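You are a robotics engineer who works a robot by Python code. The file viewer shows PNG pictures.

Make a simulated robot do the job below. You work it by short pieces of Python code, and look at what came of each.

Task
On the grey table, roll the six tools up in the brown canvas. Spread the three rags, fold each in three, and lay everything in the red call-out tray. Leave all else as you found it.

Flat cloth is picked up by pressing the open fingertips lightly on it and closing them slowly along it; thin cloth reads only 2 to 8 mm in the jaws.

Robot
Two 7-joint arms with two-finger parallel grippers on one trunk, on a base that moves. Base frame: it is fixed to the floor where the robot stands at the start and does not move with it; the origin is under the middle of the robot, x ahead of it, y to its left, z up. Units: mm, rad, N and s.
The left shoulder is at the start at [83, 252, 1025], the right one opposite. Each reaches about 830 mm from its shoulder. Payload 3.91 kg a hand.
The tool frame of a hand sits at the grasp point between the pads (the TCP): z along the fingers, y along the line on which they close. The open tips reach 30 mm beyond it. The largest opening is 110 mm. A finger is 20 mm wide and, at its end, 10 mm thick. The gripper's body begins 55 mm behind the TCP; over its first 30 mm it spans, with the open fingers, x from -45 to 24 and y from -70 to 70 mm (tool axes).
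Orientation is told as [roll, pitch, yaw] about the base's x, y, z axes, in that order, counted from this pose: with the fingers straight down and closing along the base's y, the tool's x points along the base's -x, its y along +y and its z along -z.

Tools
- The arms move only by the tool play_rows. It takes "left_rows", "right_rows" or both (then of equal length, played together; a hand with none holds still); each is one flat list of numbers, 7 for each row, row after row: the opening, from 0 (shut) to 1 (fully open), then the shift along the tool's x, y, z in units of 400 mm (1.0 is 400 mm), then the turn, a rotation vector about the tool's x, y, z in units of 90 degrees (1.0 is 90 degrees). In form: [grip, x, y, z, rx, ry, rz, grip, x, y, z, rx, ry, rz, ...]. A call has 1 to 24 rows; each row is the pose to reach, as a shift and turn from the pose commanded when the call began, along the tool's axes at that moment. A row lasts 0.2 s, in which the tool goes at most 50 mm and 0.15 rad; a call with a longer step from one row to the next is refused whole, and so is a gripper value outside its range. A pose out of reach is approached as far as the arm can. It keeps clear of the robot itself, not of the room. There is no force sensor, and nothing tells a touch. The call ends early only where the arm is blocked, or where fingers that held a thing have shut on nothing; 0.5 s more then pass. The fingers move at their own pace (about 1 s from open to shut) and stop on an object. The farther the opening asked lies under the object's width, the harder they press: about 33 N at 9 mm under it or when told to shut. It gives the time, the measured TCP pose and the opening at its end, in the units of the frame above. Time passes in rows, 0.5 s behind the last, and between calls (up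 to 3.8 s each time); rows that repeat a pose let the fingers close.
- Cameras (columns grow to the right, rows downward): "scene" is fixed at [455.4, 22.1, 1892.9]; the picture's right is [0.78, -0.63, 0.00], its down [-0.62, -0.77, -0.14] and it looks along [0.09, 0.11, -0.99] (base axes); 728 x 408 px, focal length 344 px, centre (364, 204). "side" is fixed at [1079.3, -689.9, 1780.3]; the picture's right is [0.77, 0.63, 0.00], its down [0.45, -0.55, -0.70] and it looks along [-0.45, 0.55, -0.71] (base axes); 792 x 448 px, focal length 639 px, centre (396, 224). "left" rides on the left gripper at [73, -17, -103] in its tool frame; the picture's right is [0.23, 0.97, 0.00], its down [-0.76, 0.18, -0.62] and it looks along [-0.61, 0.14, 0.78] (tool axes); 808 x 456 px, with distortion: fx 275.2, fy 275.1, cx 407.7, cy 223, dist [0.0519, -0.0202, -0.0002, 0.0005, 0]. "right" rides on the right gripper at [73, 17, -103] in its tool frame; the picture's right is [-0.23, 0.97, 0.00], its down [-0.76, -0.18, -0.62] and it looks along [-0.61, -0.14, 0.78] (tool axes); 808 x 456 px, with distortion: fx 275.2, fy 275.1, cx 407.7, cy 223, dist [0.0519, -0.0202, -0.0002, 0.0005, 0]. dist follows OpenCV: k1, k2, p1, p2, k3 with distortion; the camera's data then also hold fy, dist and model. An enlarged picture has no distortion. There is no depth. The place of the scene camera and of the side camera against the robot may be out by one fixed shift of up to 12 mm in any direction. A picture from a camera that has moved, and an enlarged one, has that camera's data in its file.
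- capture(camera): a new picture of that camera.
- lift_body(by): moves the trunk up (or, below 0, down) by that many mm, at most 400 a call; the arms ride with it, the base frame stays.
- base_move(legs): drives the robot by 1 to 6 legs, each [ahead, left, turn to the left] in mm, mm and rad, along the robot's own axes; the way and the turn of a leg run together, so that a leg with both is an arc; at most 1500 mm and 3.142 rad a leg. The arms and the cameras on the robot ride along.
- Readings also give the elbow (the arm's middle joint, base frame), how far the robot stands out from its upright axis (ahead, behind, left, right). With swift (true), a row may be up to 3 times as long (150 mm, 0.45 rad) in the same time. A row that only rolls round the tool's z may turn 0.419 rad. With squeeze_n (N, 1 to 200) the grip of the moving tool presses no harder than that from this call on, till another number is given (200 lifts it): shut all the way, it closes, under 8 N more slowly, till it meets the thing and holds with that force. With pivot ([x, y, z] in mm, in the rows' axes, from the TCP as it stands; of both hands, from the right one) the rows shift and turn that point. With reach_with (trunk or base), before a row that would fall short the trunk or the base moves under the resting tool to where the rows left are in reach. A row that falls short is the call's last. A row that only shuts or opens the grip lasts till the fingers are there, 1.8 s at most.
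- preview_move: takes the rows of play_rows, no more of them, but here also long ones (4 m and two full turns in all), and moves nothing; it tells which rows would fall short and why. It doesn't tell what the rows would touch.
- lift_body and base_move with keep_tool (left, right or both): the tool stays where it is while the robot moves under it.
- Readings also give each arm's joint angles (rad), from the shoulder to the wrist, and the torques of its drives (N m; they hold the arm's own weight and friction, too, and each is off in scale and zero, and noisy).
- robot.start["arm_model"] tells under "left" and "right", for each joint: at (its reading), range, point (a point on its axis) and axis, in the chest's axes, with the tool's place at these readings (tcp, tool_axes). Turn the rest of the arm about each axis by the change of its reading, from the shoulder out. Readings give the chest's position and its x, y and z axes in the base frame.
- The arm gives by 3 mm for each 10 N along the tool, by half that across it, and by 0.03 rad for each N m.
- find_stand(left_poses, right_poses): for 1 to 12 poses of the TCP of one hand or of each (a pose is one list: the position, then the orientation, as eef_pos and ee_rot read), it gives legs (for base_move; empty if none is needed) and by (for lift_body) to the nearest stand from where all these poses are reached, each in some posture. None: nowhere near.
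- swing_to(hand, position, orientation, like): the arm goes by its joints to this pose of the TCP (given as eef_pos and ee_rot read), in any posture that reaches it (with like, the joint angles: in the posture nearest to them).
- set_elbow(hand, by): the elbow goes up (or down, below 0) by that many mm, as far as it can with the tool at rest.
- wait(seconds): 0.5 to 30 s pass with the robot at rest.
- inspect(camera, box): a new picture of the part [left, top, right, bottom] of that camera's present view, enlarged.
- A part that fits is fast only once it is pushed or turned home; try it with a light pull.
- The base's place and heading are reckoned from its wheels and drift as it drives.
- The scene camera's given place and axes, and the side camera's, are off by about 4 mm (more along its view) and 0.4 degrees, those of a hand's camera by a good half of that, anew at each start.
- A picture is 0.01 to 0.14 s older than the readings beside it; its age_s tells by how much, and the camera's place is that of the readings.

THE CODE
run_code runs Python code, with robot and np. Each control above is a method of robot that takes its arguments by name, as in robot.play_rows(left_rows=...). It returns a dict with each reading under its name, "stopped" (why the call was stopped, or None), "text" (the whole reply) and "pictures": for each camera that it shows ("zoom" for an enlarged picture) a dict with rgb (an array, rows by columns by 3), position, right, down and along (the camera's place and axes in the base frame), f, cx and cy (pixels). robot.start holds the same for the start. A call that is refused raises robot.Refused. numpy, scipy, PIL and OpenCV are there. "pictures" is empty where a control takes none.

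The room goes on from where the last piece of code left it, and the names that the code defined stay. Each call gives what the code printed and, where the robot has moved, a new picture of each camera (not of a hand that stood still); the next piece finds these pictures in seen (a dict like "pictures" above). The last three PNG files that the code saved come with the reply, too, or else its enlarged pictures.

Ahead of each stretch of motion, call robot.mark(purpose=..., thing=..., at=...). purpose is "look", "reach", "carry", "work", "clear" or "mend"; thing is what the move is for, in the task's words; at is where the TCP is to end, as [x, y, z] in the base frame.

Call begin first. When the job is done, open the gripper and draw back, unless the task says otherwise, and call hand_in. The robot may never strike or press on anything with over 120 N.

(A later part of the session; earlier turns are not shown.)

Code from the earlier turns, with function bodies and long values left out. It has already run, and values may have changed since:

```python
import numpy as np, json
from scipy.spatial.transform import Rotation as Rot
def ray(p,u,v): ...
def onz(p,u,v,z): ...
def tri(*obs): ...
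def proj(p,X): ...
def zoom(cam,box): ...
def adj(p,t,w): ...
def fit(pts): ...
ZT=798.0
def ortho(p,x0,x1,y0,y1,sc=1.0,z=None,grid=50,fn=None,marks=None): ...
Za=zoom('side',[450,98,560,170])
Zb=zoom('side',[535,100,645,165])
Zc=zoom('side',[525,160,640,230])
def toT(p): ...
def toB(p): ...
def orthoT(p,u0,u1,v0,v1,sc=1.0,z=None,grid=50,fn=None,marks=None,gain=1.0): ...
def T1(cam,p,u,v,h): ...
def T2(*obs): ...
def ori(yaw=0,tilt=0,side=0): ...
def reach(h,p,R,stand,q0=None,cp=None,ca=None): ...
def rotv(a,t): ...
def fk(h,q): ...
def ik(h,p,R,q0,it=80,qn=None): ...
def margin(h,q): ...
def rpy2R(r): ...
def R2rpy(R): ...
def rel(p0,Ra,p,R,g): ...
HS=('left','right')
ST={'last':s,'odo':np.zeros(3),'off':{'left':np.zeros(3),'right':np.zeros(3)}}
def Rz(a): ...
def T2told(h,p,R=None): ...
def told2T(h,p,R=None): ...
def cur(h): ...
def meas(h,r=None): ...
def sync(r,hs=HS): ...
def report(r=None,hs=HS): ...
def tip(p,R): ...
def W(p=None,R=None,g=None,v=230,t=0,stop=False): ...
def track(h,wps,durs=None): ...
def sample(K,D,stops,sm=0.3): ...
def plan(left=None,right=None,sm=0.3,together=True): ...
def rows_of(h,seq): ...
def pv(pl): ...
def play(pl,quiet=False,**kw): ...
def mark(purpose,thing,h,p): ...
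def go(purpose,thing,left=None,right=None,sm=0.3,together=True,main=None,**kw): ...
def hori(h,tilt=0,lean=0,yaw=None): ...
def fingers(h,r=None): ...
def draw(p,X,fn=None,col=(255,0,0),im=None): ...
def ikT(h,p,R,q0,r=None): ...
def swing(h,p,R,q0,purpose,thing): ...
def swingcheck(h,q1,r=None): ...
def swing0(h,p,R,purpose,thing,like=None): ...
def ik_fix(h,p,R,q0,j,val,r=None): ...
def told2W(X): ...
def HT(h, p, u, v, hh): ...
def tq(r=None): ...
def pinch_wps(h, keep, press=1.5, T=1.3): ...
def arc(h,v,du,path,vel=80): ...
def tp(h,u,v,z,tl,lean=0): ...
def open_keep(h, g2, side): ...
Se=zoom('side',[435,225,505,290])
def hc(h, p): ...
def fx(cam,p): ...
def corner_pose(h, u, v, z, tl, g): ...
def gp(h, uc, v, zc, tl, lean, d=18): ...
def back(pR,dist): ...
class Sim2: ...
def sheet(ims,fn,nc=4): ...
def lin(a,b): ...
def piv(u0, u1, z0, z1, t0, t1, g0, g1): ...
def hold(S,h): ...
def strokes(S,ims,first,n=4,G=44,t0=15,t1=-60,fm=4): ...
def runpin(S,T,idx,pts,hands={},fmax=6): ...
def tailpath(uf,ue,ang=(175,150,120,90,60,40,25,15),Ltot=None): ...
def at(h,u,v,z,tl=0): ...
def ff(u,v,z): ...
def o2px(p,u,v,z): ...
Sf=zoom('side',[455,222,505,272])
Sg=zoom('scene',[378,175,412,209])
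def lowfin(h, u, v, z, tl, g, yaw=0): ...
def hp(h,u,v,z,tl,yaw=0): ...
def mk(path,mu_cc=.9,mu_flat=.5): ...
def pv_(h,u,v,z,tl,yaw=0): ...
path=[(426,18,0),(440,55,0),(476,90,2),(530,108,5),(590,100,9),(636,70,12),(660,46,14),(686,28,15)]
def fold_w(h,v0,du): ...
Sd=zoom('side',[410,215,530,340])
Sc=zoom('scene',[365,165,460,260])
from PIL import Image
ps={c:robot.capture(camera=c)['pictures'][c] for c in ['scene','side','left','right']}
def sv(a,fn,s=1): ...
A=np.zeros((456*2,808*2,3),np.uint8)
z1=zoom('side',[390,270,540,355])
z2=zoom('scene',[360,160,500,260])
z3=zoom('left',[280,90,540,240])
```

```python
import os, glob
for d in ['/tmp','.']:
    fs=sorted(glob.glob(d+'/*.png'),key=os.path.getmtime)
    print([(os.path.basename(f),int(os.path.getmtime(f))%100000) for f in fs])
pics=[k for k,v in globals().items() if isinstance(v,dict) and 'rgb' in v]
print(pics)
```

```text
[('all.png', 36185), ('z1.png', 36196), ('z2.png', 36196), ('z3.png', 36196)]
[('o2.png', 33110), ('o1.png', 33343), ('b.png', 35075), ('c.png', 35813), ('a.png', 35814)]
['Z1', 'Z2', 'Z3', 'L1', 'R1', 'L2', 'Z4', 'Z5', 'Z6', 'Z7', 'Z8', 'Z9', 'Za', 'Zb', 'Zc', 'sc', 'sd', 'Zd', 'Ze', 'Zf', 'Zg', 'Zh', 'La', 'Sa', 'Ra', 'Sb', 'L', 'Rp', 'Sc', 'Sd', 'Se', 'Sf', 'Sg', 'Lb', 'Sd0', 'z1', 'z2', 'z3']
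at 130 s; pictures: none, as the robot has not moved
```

```python
import cv2
def sheet_(names,fn,w=400,cols=4):
    ims=[]
    for n in names:
        im=np.ascontiguousarray(globals()[n]['rgb']); im=cv2.resize(im,(w,int(w*0.563)),interpolation=cv2.INTER_AREA); cv2.putText(im,n,(4,16),0,0.6,(255,255,0),2); ims.append(im)
    while len(ims)%cols: ims.append(ims[0]*0)
    sv(np.vstack([np.hstack(ims[i:i+cols]) for i in range(0,len(ims),cols)]),fn)
sheet_(['Z1','Z2','Z3','Z9','Za','Zb','Zc','Zd','Ze','Zf','Zg','Zh','La','Sa','Ra','Sb','Sc','Sd','Se','Sf','Sg','Lb','Sd0','L'],'/tmp/old.png')
```

```text
at 130 s; pictures: old.png
```

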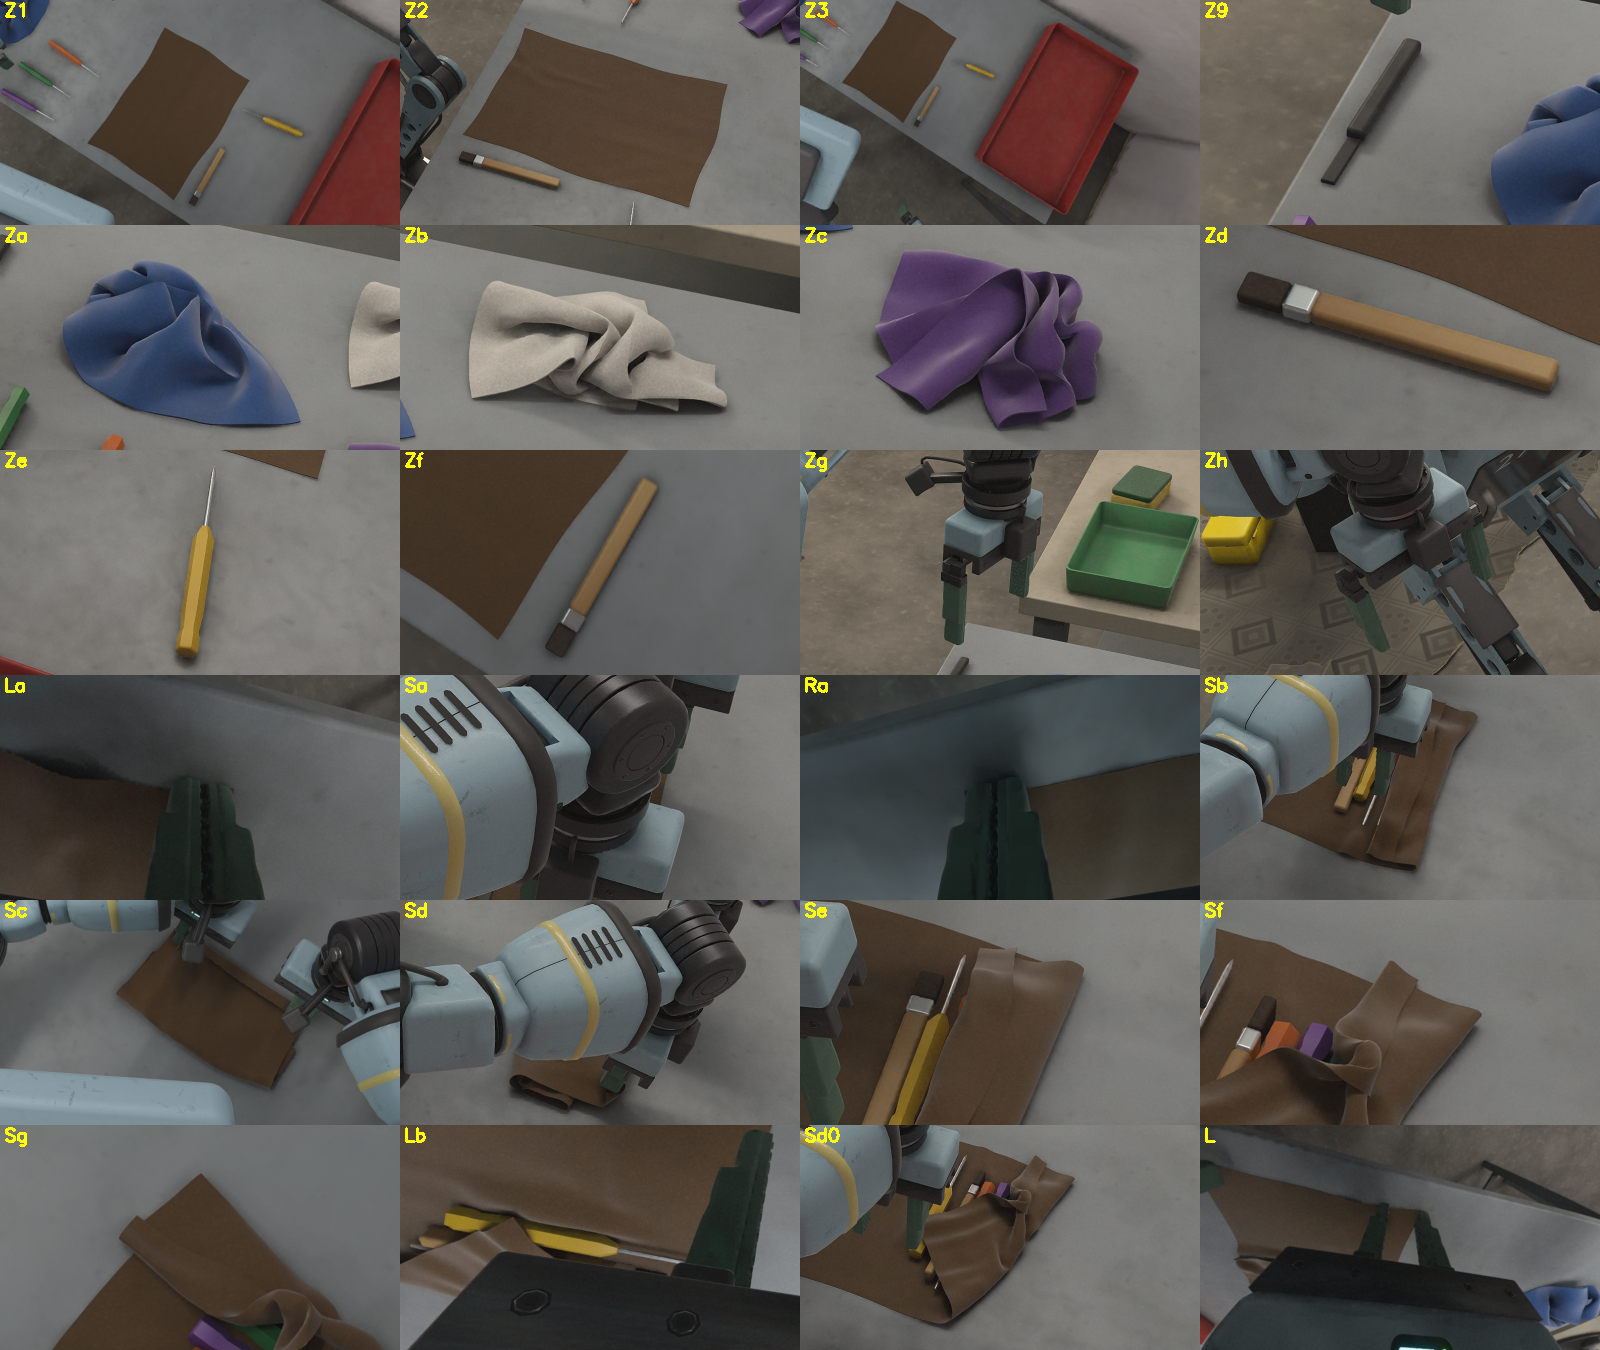

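```python
zs=zoom('scene',[215,45,425,185]); 
sv(zs['rgb'],'/tmp/z1.png',2)
o=orthoT(fx('scene',ps['scene']),330,1060,-900,520,1.1,fn='/tmp/o.png',grid=100)
for n in ['Za','Zb','Zc','Z4','Z5','Z6','Z7','Z8']: print(n,globals()[n]['position'],globals()[n]['f'])
sv(np.vstack([np.hstack([Za['rgb'],Zb['rgb']]),np.hstack([Zc['rgb'],Zc['rgb']*0])]),'/tmp/z2.png')
```

```text
Za [1079.3 -689.9 1780.3] 3974.3
Zb [1079.3 -689.9 1780.3] 4402.4
Zc [1079.3 -689.9 1780.3] 4087.9
Z4 [ 455.4   22.1 1892.9] 1558.7
Z5 [1079.3 -689.9 1780.3] 2201.2
Z6 [ 455.4   22.1 1892.9] 1275.3
Z7 [1079.3 -689.9 1780.3] 3161.7
Z8 [ 455.4   22.1 1892.9] 1753.6
at 130 s; pictures: z1.png, o.png, z2.png
```

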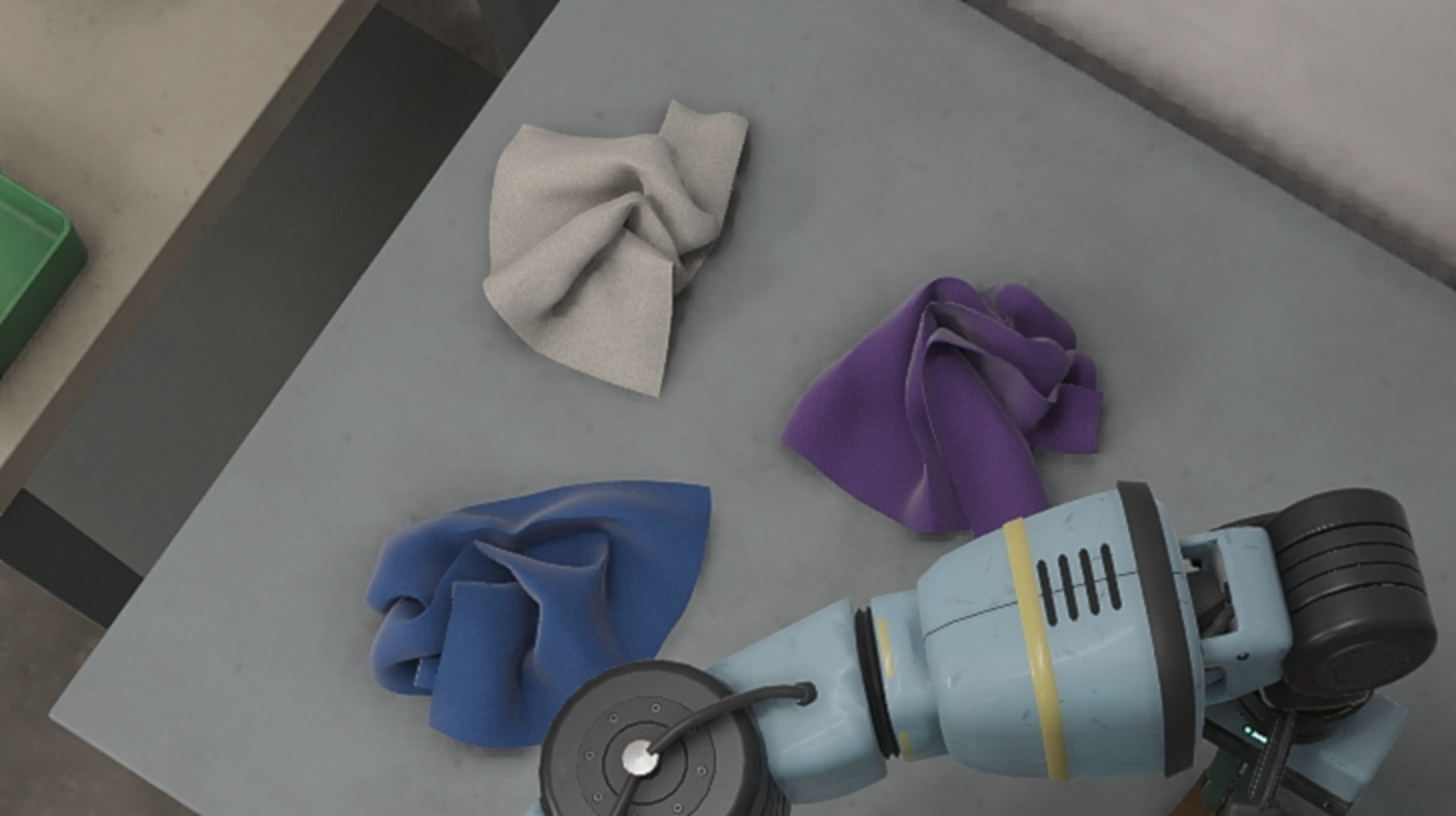

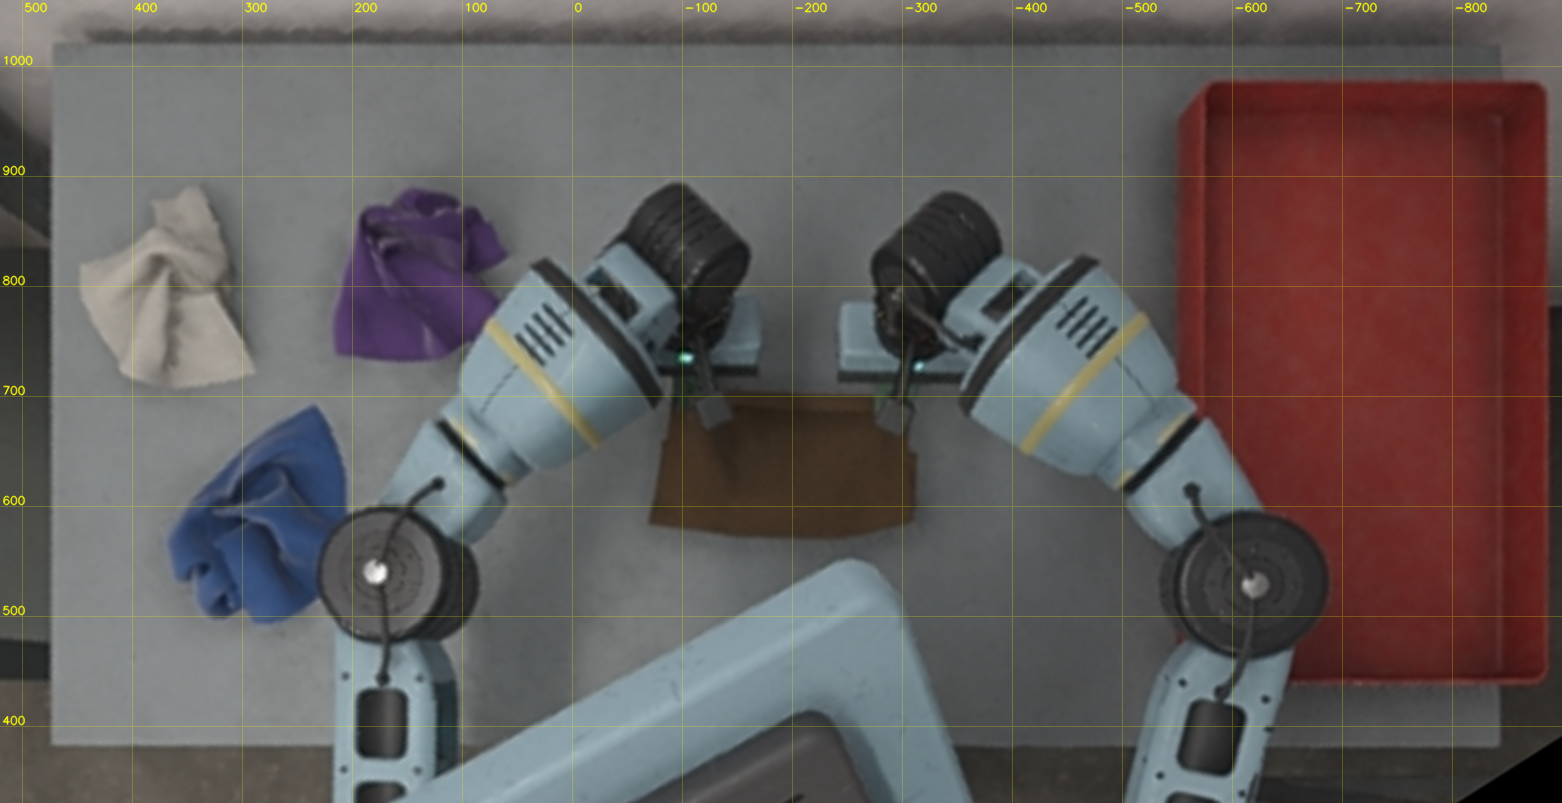

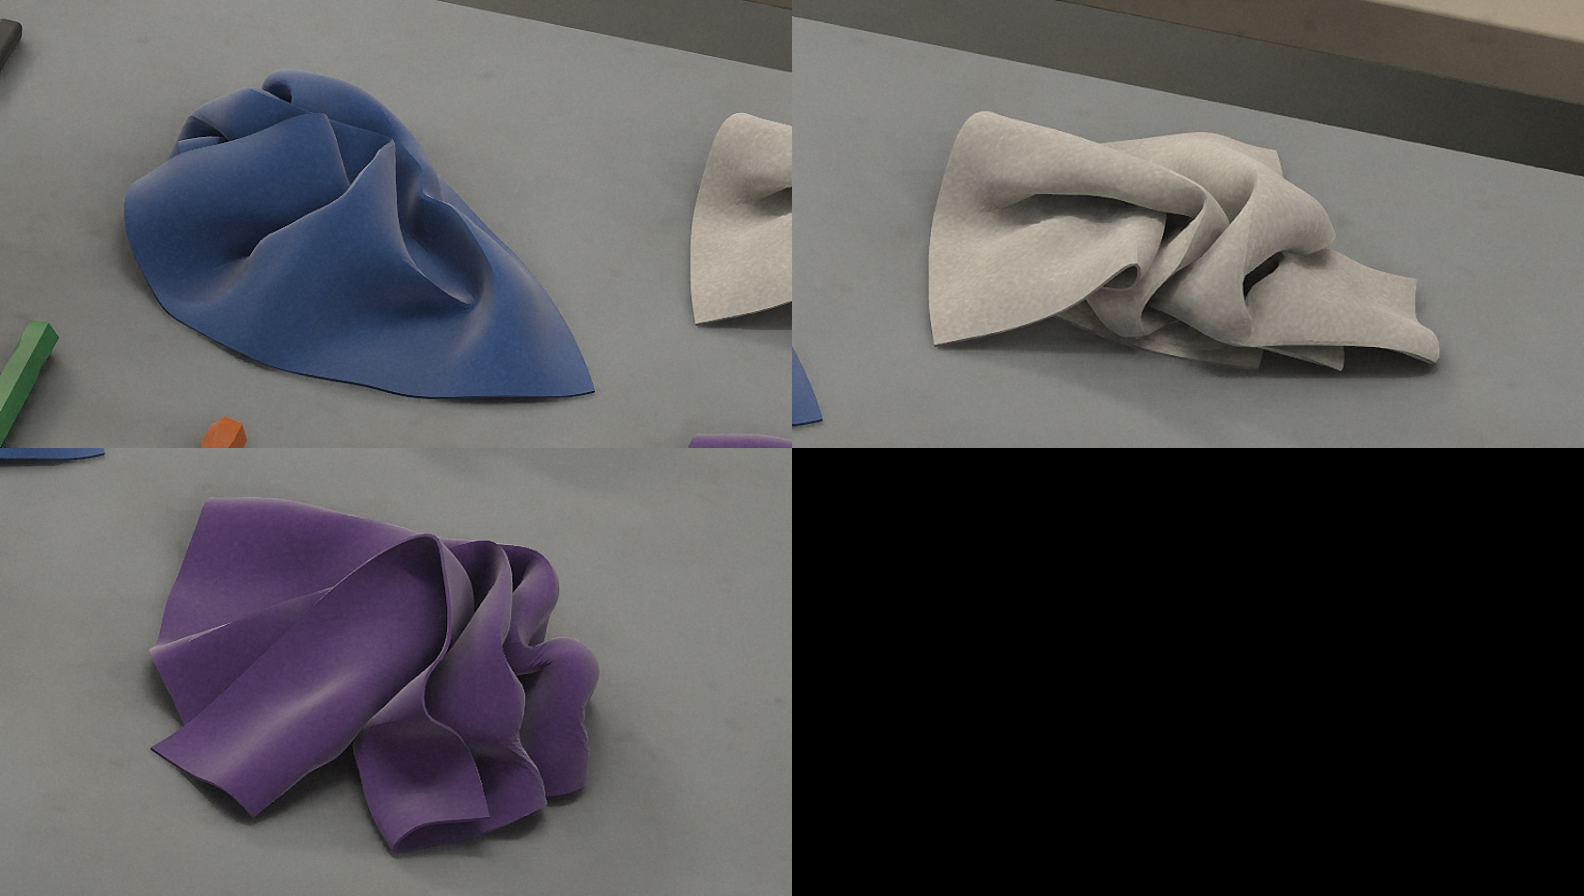

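```python
for h in HS: print(h,cur(h)[0].round(1),cur(h)[2], (cur(h)[0]+30*cur(h)[1][:,2]).round(1))
pl,Rl0,_=cur('left'); pr,Rr0,_=cur('right')
L=[W(pl+[-2,0,-19],t=0.5,stop=True),W(pl+[-2,0,-16],g=26,t=0.5)]
R_=[W(pr+[-2,0,-19],t=0.5,stop=True),W(pr+[-2,0,-16],g=26,t=0.5)]
L+=[W(*pv_('left',680,-106,42,11,-12),g=34),W(*at('left',614,-88,42),g=42)]
R_+=[W(*pv_('right',676,-287,42,11,-12),g=34),W(*at('right',612,-293,42),g=42)]
pl_=plan(L,R_); print(len(pl_['left']),pv(pl_))
go('clear','loose end of the brown canvas',L[:3],R_[:3]) if False else None
# one flowing path, marked in two stretches
n=len(pl_['left']); k=next(i for i,a in enumerate(pl_['left']) if a[0][2]>ZT+62 and i>4)
print(k,[ (a[0].round(),round(a[2])) for a in pl_['left']])
```

```text
left [ 693.8 -112.   855. ] 0.0 [ 686. -112.  826.]
right [ 689.8 -283.   855. ] 0.0 [ 682. -283.  826.]
20 every row is in reach
8 [(array([ 693., -112.,  852.]), 0), (array([ 693., -112.,  845.]), 0), (array([ 692., -112.,  839.]), 0), (array([ 692., -112.,  836.]), 0), (array([ 692., -112.,  836.]), 10), (array([ 692., -112.,  837.]), 20), (array([ 692., -112.,  840.]), 28), (array([ 689., -110.,  851.]), 33), (array([ 685., -106.,  865.]), 33), (array([ 679., -104.,  870.]), 33), (array([ 672., -103.,  870.]), 36), (array([ 665., -101.,  870.]), 36), (array([658., -99., 870.]), 36), (array([651., -97., 870.]), 36), (array([644., -95., 870.]), 36), (array([637., -94., 870.]), 36), (array([630., -92., 870.]), 36), (array([623., -90., 870.]), 36), (array([616., -89., 870.]), 42), (array([614., -88., 870.]), 42)]
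at 130 s; pictures: scene, side
```

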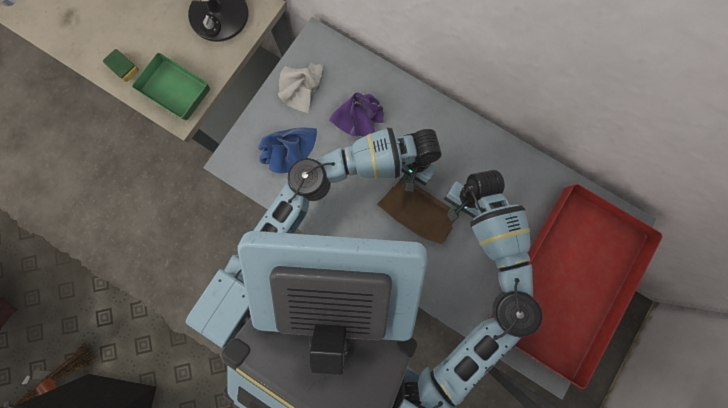

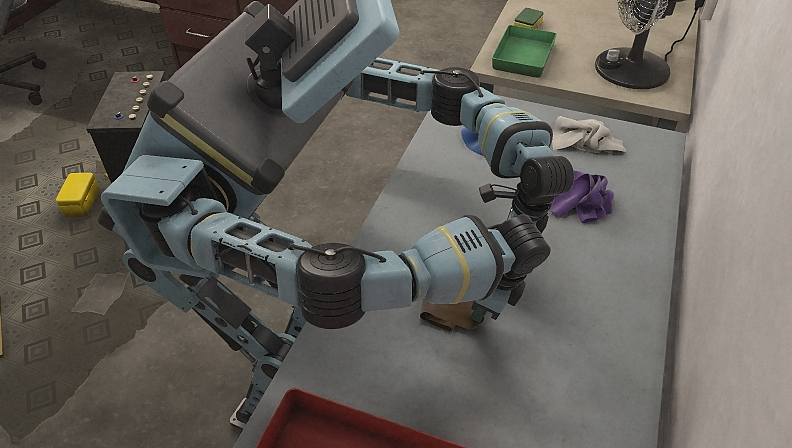

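```python
go('clear','loose end of the brown canvas',[W(pl+[1,0,-3],g=28,t=0.6)],[W(pr+[1,0,-3],g=28,t=0.6)],sm=0.2)
L=[W(*pv_('left',682,-107,45,11,-10),g=34),W(*at('left',614,-88,42),g=42)]
R_=[W(*pv_('right',678,-286,45,11,-10),g=34),W(*at('right',612,-293,42),g=42)]
go('reach','ends of the canvas roll',L,R_)
def look(fn='/tmp/all.png',cams=('scene','side','left','right')):
    global ps
    ps={c:robot.capture(camera=c)['pictures'][c] for c in cams}
    return ps
z1=zoom('side',[390,270,540,355]); z2=zoom('scene',[360,160,500,260])
sv(z1['rgb'],'/tmp/z1.png'); sv(z2['rgb'],'/tmp/z2.png')
```

```text
t=131.6 left at [ 694.6 -111.7  852.7] err [-0.1  0.3  0.7] rot 0.003 grip 28.1 q [ 2.16  0.09 -1.5   0.92  1.72 -1.79  0.85] (0.22, 6) elb [ 514.   94. 1024.]
t=131.6 right at [ 689.9 -283.5  851.7] err [-0.9 -0.5 -0.3] rot 0.003 grip 27.6 q [ 2.34  0.3  -1.84  1.17 -1.14  1.61 -2.32] (0.4, 6) elb [ 512. -490. 1070.]
t=134.8 left at [614.1 -88.  871.2] err [0.1 0.  1.2] rot 0.005 grip 42.2 q [ 2.15  0.4  -1.45  1.68  1.57 -1.68 -0.3 ] (0.33, 6) elb [ 496.  196. 1026.]
t=134.8 right at [ 611.3 -293.3  870.1] err [-0.7 -0.3  0.1] rot 0.003 grip 41.6 q [ 2.62  0.5  -2.04  1.81 -1.23  1.26 -0.4 ] (0.35, 1) elb [ 470. -554. 1145.]
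at 135 s; pictures: scene, right, left, side, z1.png, z2.png
```

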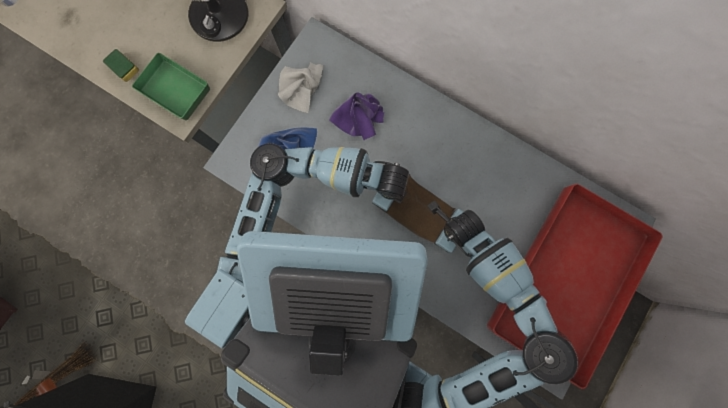

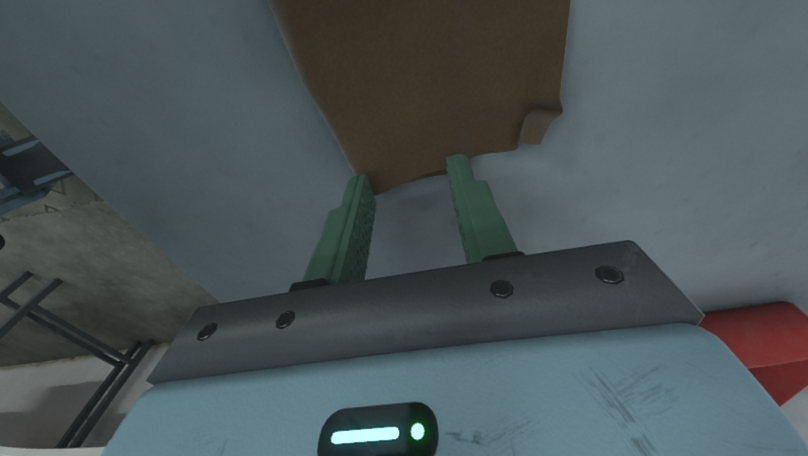

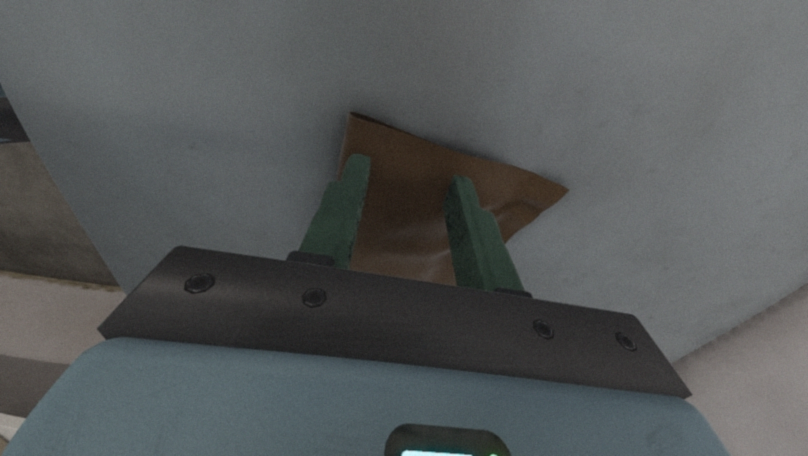

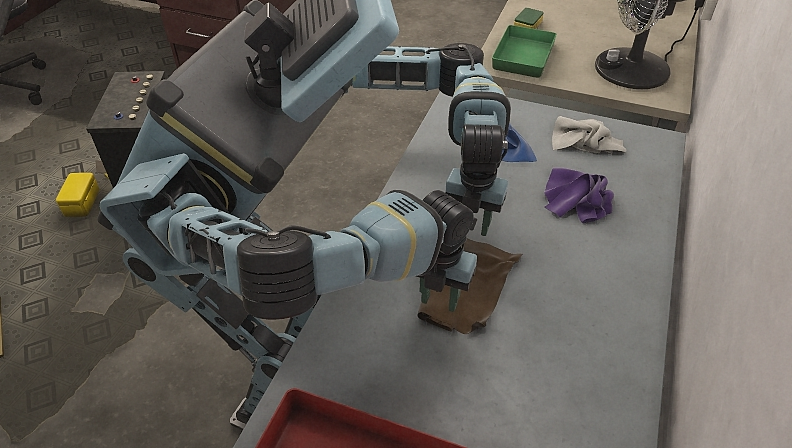

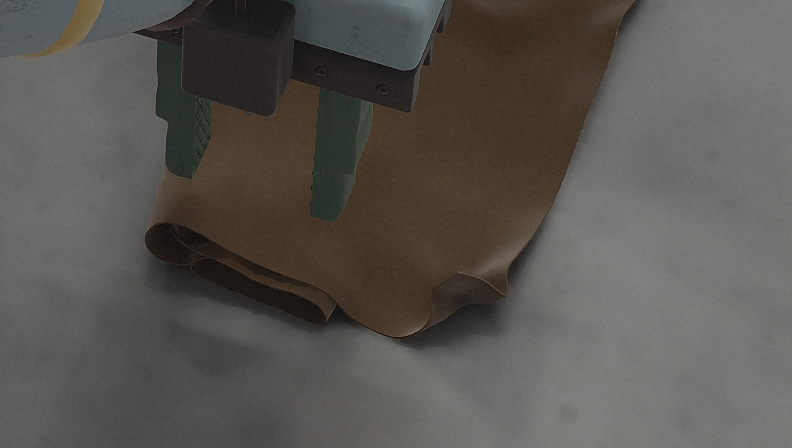

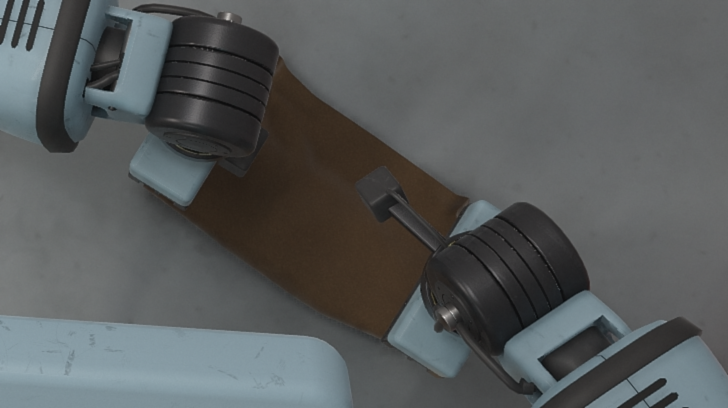

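```python
Lq=zoom('left',[300,80,600,250]); Rq=zoom('right',[300,60,600,230])
sv(np.vstack([np.clip(Lq['rgb']*1.6,0,255),np.clip(Rq['rgb']*1.8,0,255)]),'/tmp/z1.png')
L0=seen['left'];R0_=seen['right']
for nm,(x,y,hh) in dict(near_corner=(351,113,12),tail_corner=(568,189,1),mid=(470,155,10)).items(): print('L',nm,HT('left',L0,x,y,hh).round())
for nm,(x,y,hh) in dict(near_corner=(378,193,20),mid=(440,173,17),far=(516,150,2),curl=(561,112,8)).items(): print('R',nm,HT('right',R0_,x,y,hh).round())
for nm,(x,y,hh) in dict(near=(146,243,10),farfold=(333,308,7),tail=(400,337,1),curl=(507,295,2),innerflap=(192,262,3)).items(): print('side',nm,T1('side',z1,x,y,hh).round())
print(T1('side',z1,181,177,42).round(),T1('side',z1,325,218,42).round())
```

```text
L near_corner [577. -71. 810.]
L tail_corner [736. -94. 799.]
L mid [654. -81. 808.]
R near_corner [ 587. -312.  818.]
R mid [ 629. -309.  815.]
R far [ 681. -312.  800.]
R curl [ 704. -291.  806.]
side near [ 576. -309.  808.]
side farfold [ 646. -311.  805.]
side tail [ 670. -310.  799.]
side curl [ 701. -280.  800.]
side innerflap [ 592. -306.  801.]
[ 585. -301.  840.] [ 638. -300.  840.]
at 135 s; pictures: z1.png
```

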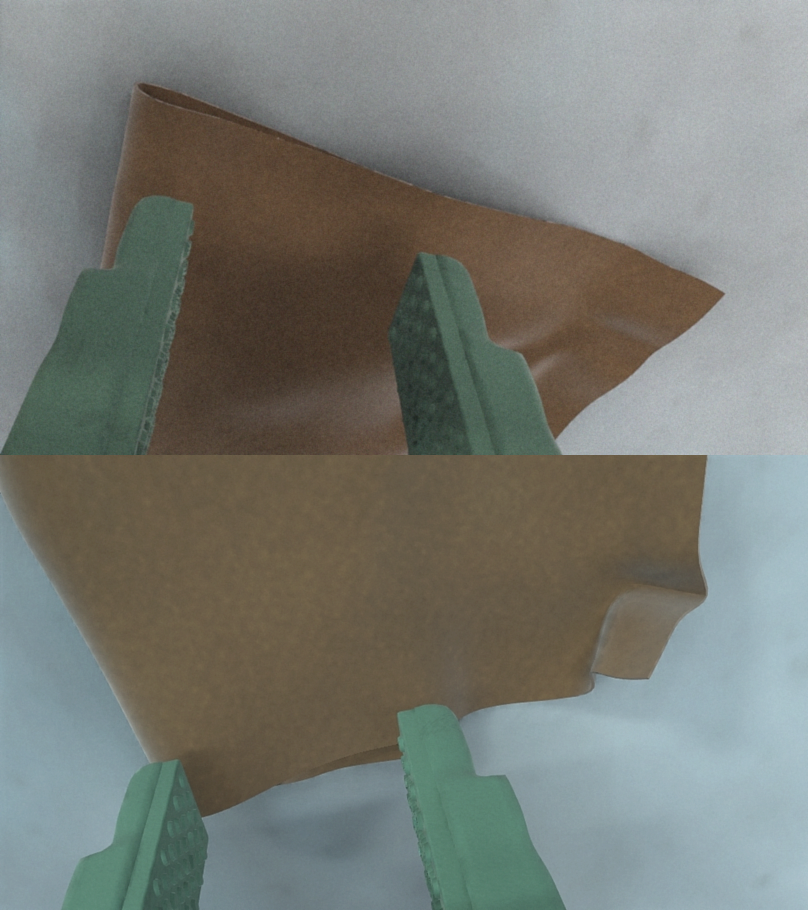

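```python
pL,RL=at('left',616,-90,-0.5); pR,RR=at('right',612,-294,0)
L=[W(pL+[0,0,12],RL,g=38,v=120),W(pL,RL,v=50,stop=True),W(pL+[0,0,-1.5],g=0,t=1.4,stop=True)]
R_=[W(pR+[0,0,12],RR,g=37,v=120),W(pR,RR,v=50,stop=True),W(pR+[0,0,-1.5],g=0,t=1.4,stop=True)]
go('reach','ends of the canvas roll',L,R_,squeeze_n=30)
z1=zoom('side',[400,230,550,345]); Lq=zoom('left',[300,80,600,250]); Rq=zoom('right',[250,60,550,230])
sv(z1['rgb'],'/tmp/z1.png'); sv(np.vstack([np.clip(Lq['rgb']*1.6,0,255),np.clip(Rq['rgb']*1.8,0,255)]),'/tmp/z2.png')
```

```text
t=143.8 left at [615.5 -90.9 830.6] err [-0.5 -0.9  4.6] rot 0.009 grip 2.3 q [ 2.1   0.4  -1.5   1.68  1.52 -1.61 -0.3 ] (0.4, 6) elb [ 495.  195. 1007.]
t=143.8 right at [ 611.2 -294.   829.8] err [-0.8  0.   3.3] rot 0.008 grip 8.7 q [ 2.55  0.5  -2.07  1.82 -1.3   1.19 -0.38] (0.42, 1) elb [ 479. -554. 1123.]
at 144 s; pictures: scene, right, left, side, z1.png, z2.png
```

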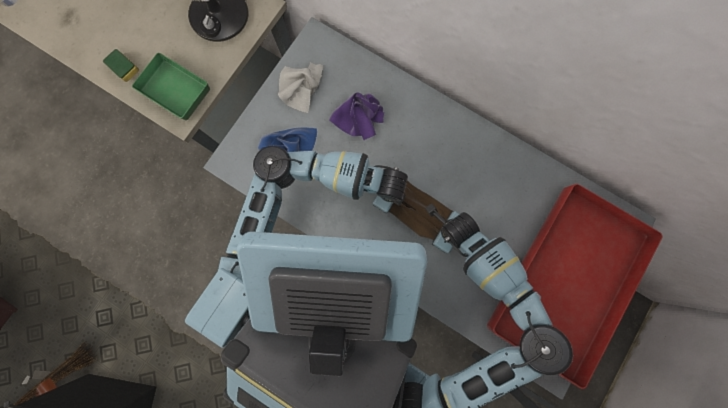

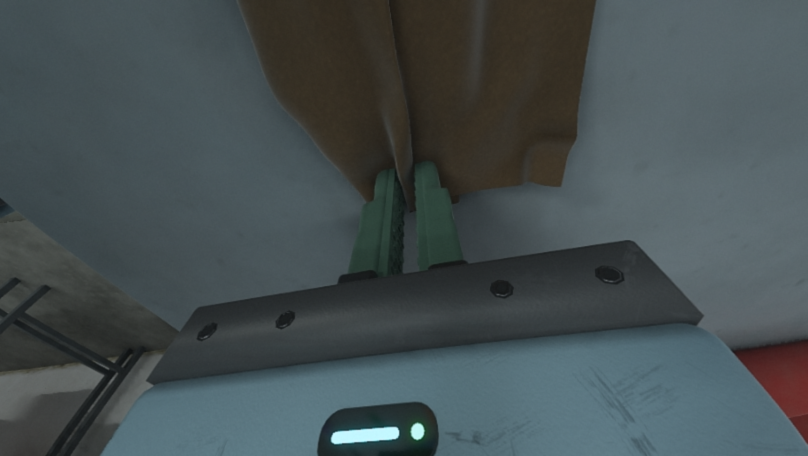

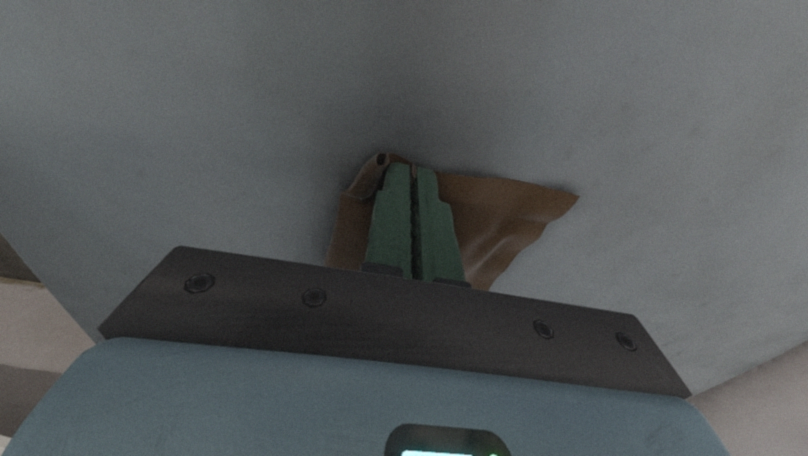

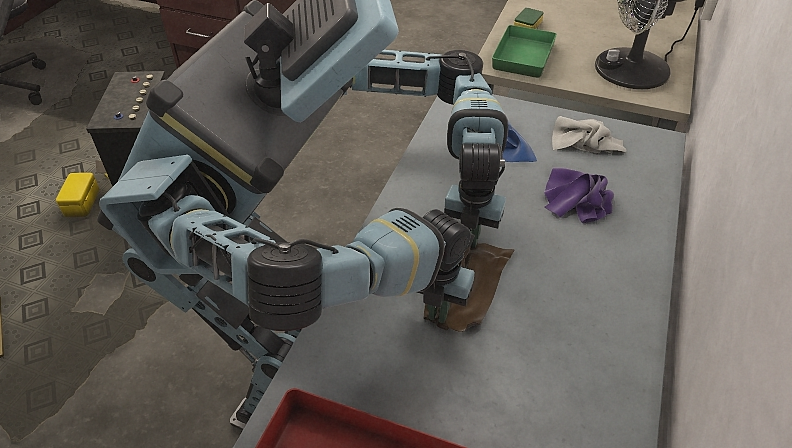

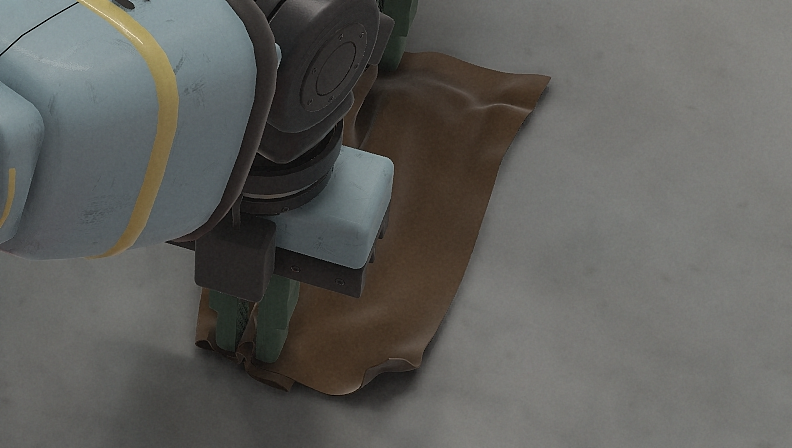

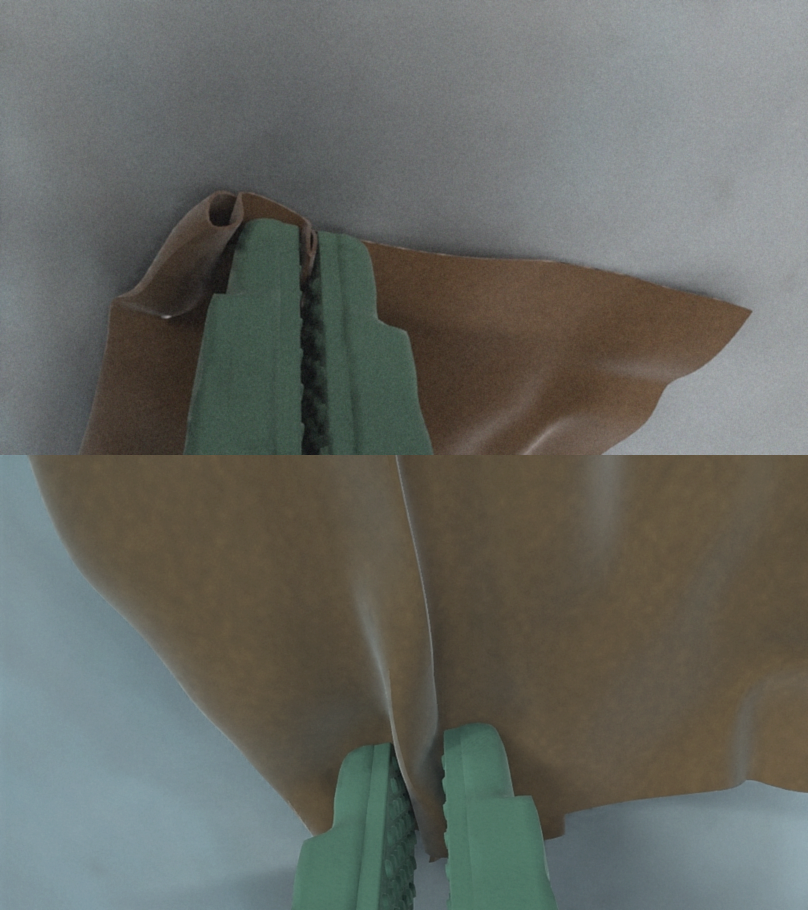

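```python
Lq=zoom('left',[335,135,475,215]); z1=zoom('side',[450,215,560,280]); z2=zoom('side',[405,290,495,340])
sv(np.clip(Lq['rgb']*2.0,0,255),'/tmp/z2.png',1.5); sv(np.vstack([np.clip(z1['rgb']*1.6,0,255),np.clip(z2['rgb']*1.8,0,255)]),'/tmp/z1.png')
print(ST['last']['left_gripper_width'],ST['last']['right_gripper_width'])
```

```text
2.3 8.7
at 144 s; pictures: z2.png, z1.png
```

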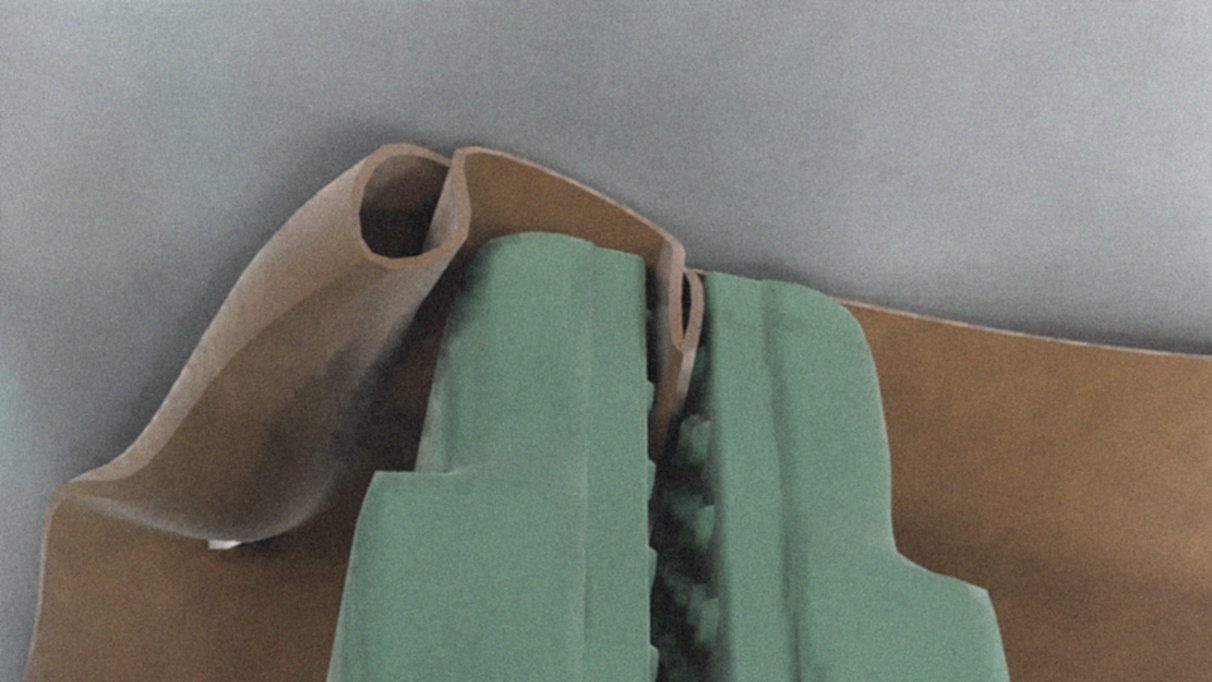

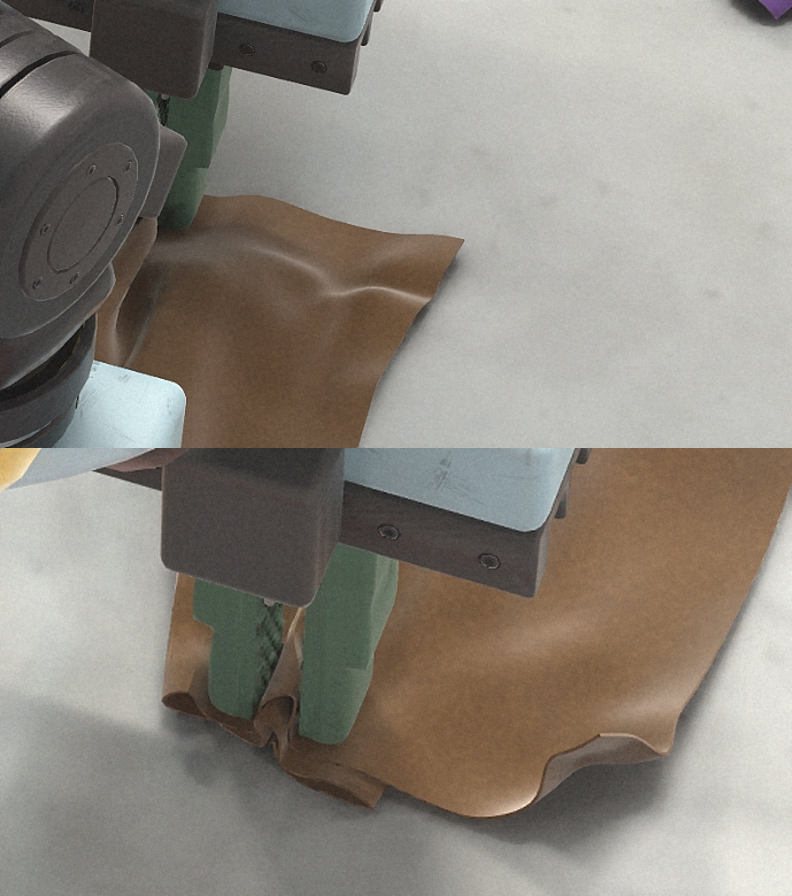

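```python
P=ps['left']
for nm,(x,y,hh) in dict(farfold=(462,134,4),farfold2=(458,132,8),farfold_b=(475,90,4)).items(): print(nm,HT('left',P,x,y,hh).round())
Pn=seen['left']
print('tip',HT('left',Lq,222/1.5,543/1.5,8).round(), 'corner',HT('left',Lq,400/1.5,150/1.5,1).round(),'edge far',HT('left',Lq,1200/1.5,355/1.5,1).round(),'wall',HT('left',Lq,50/1.5,500/1.5,8).round())
o1=orthoT(fx('scene',Sc),540,760,-340,-40,2.6,z=ZT+8,grid=20,gain=1.7)
o2=orthoT(fx('side',Sf),540,760,-340,-40,2.6,z=ZT+8,grid=20,gain=1.7)
o3=orthoT(fx('scene',Sg),540,760,-340,-40,2.6,z=ZT+8,grid=20,gain=1.7)
o4=orthoT(fx('side',Se),540,760,-340,-40,2.6,z=ZT+8,grid=20,gain=1.7)
sv(np.vstack([np.hstack([o1,o2]),np.hstack([o3,o4])]),'/tmp/o.png')
for f in ['a.png','b.png','c.png']: print(Image.open(f).size)
ims=[Image.open(f).convert('RGB').resize((800,450)) for f in ['a.png','b.png','c.png','o1.png']]
sv(np.vstack([np.hstack([np.array(ims[0]),np.array(ims[1])]),np.hstack([np.array(ims[2]),np.array(ims[3])])]),'/tmp/z1.png')
```

```text
farfold [659. -84. 802.]
farfold2 [658. -87. 806.]
farfold_b [635. -84. 802.]
tip [ 593. -107.  806.] corner [599. -81. 799.] edge far [652. -83. 799.] wall [ 582. -106.  806.]
(792, 448)
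(808, 455)
(870, 600)
at 144 s; pictures: o.png, z1.png
```

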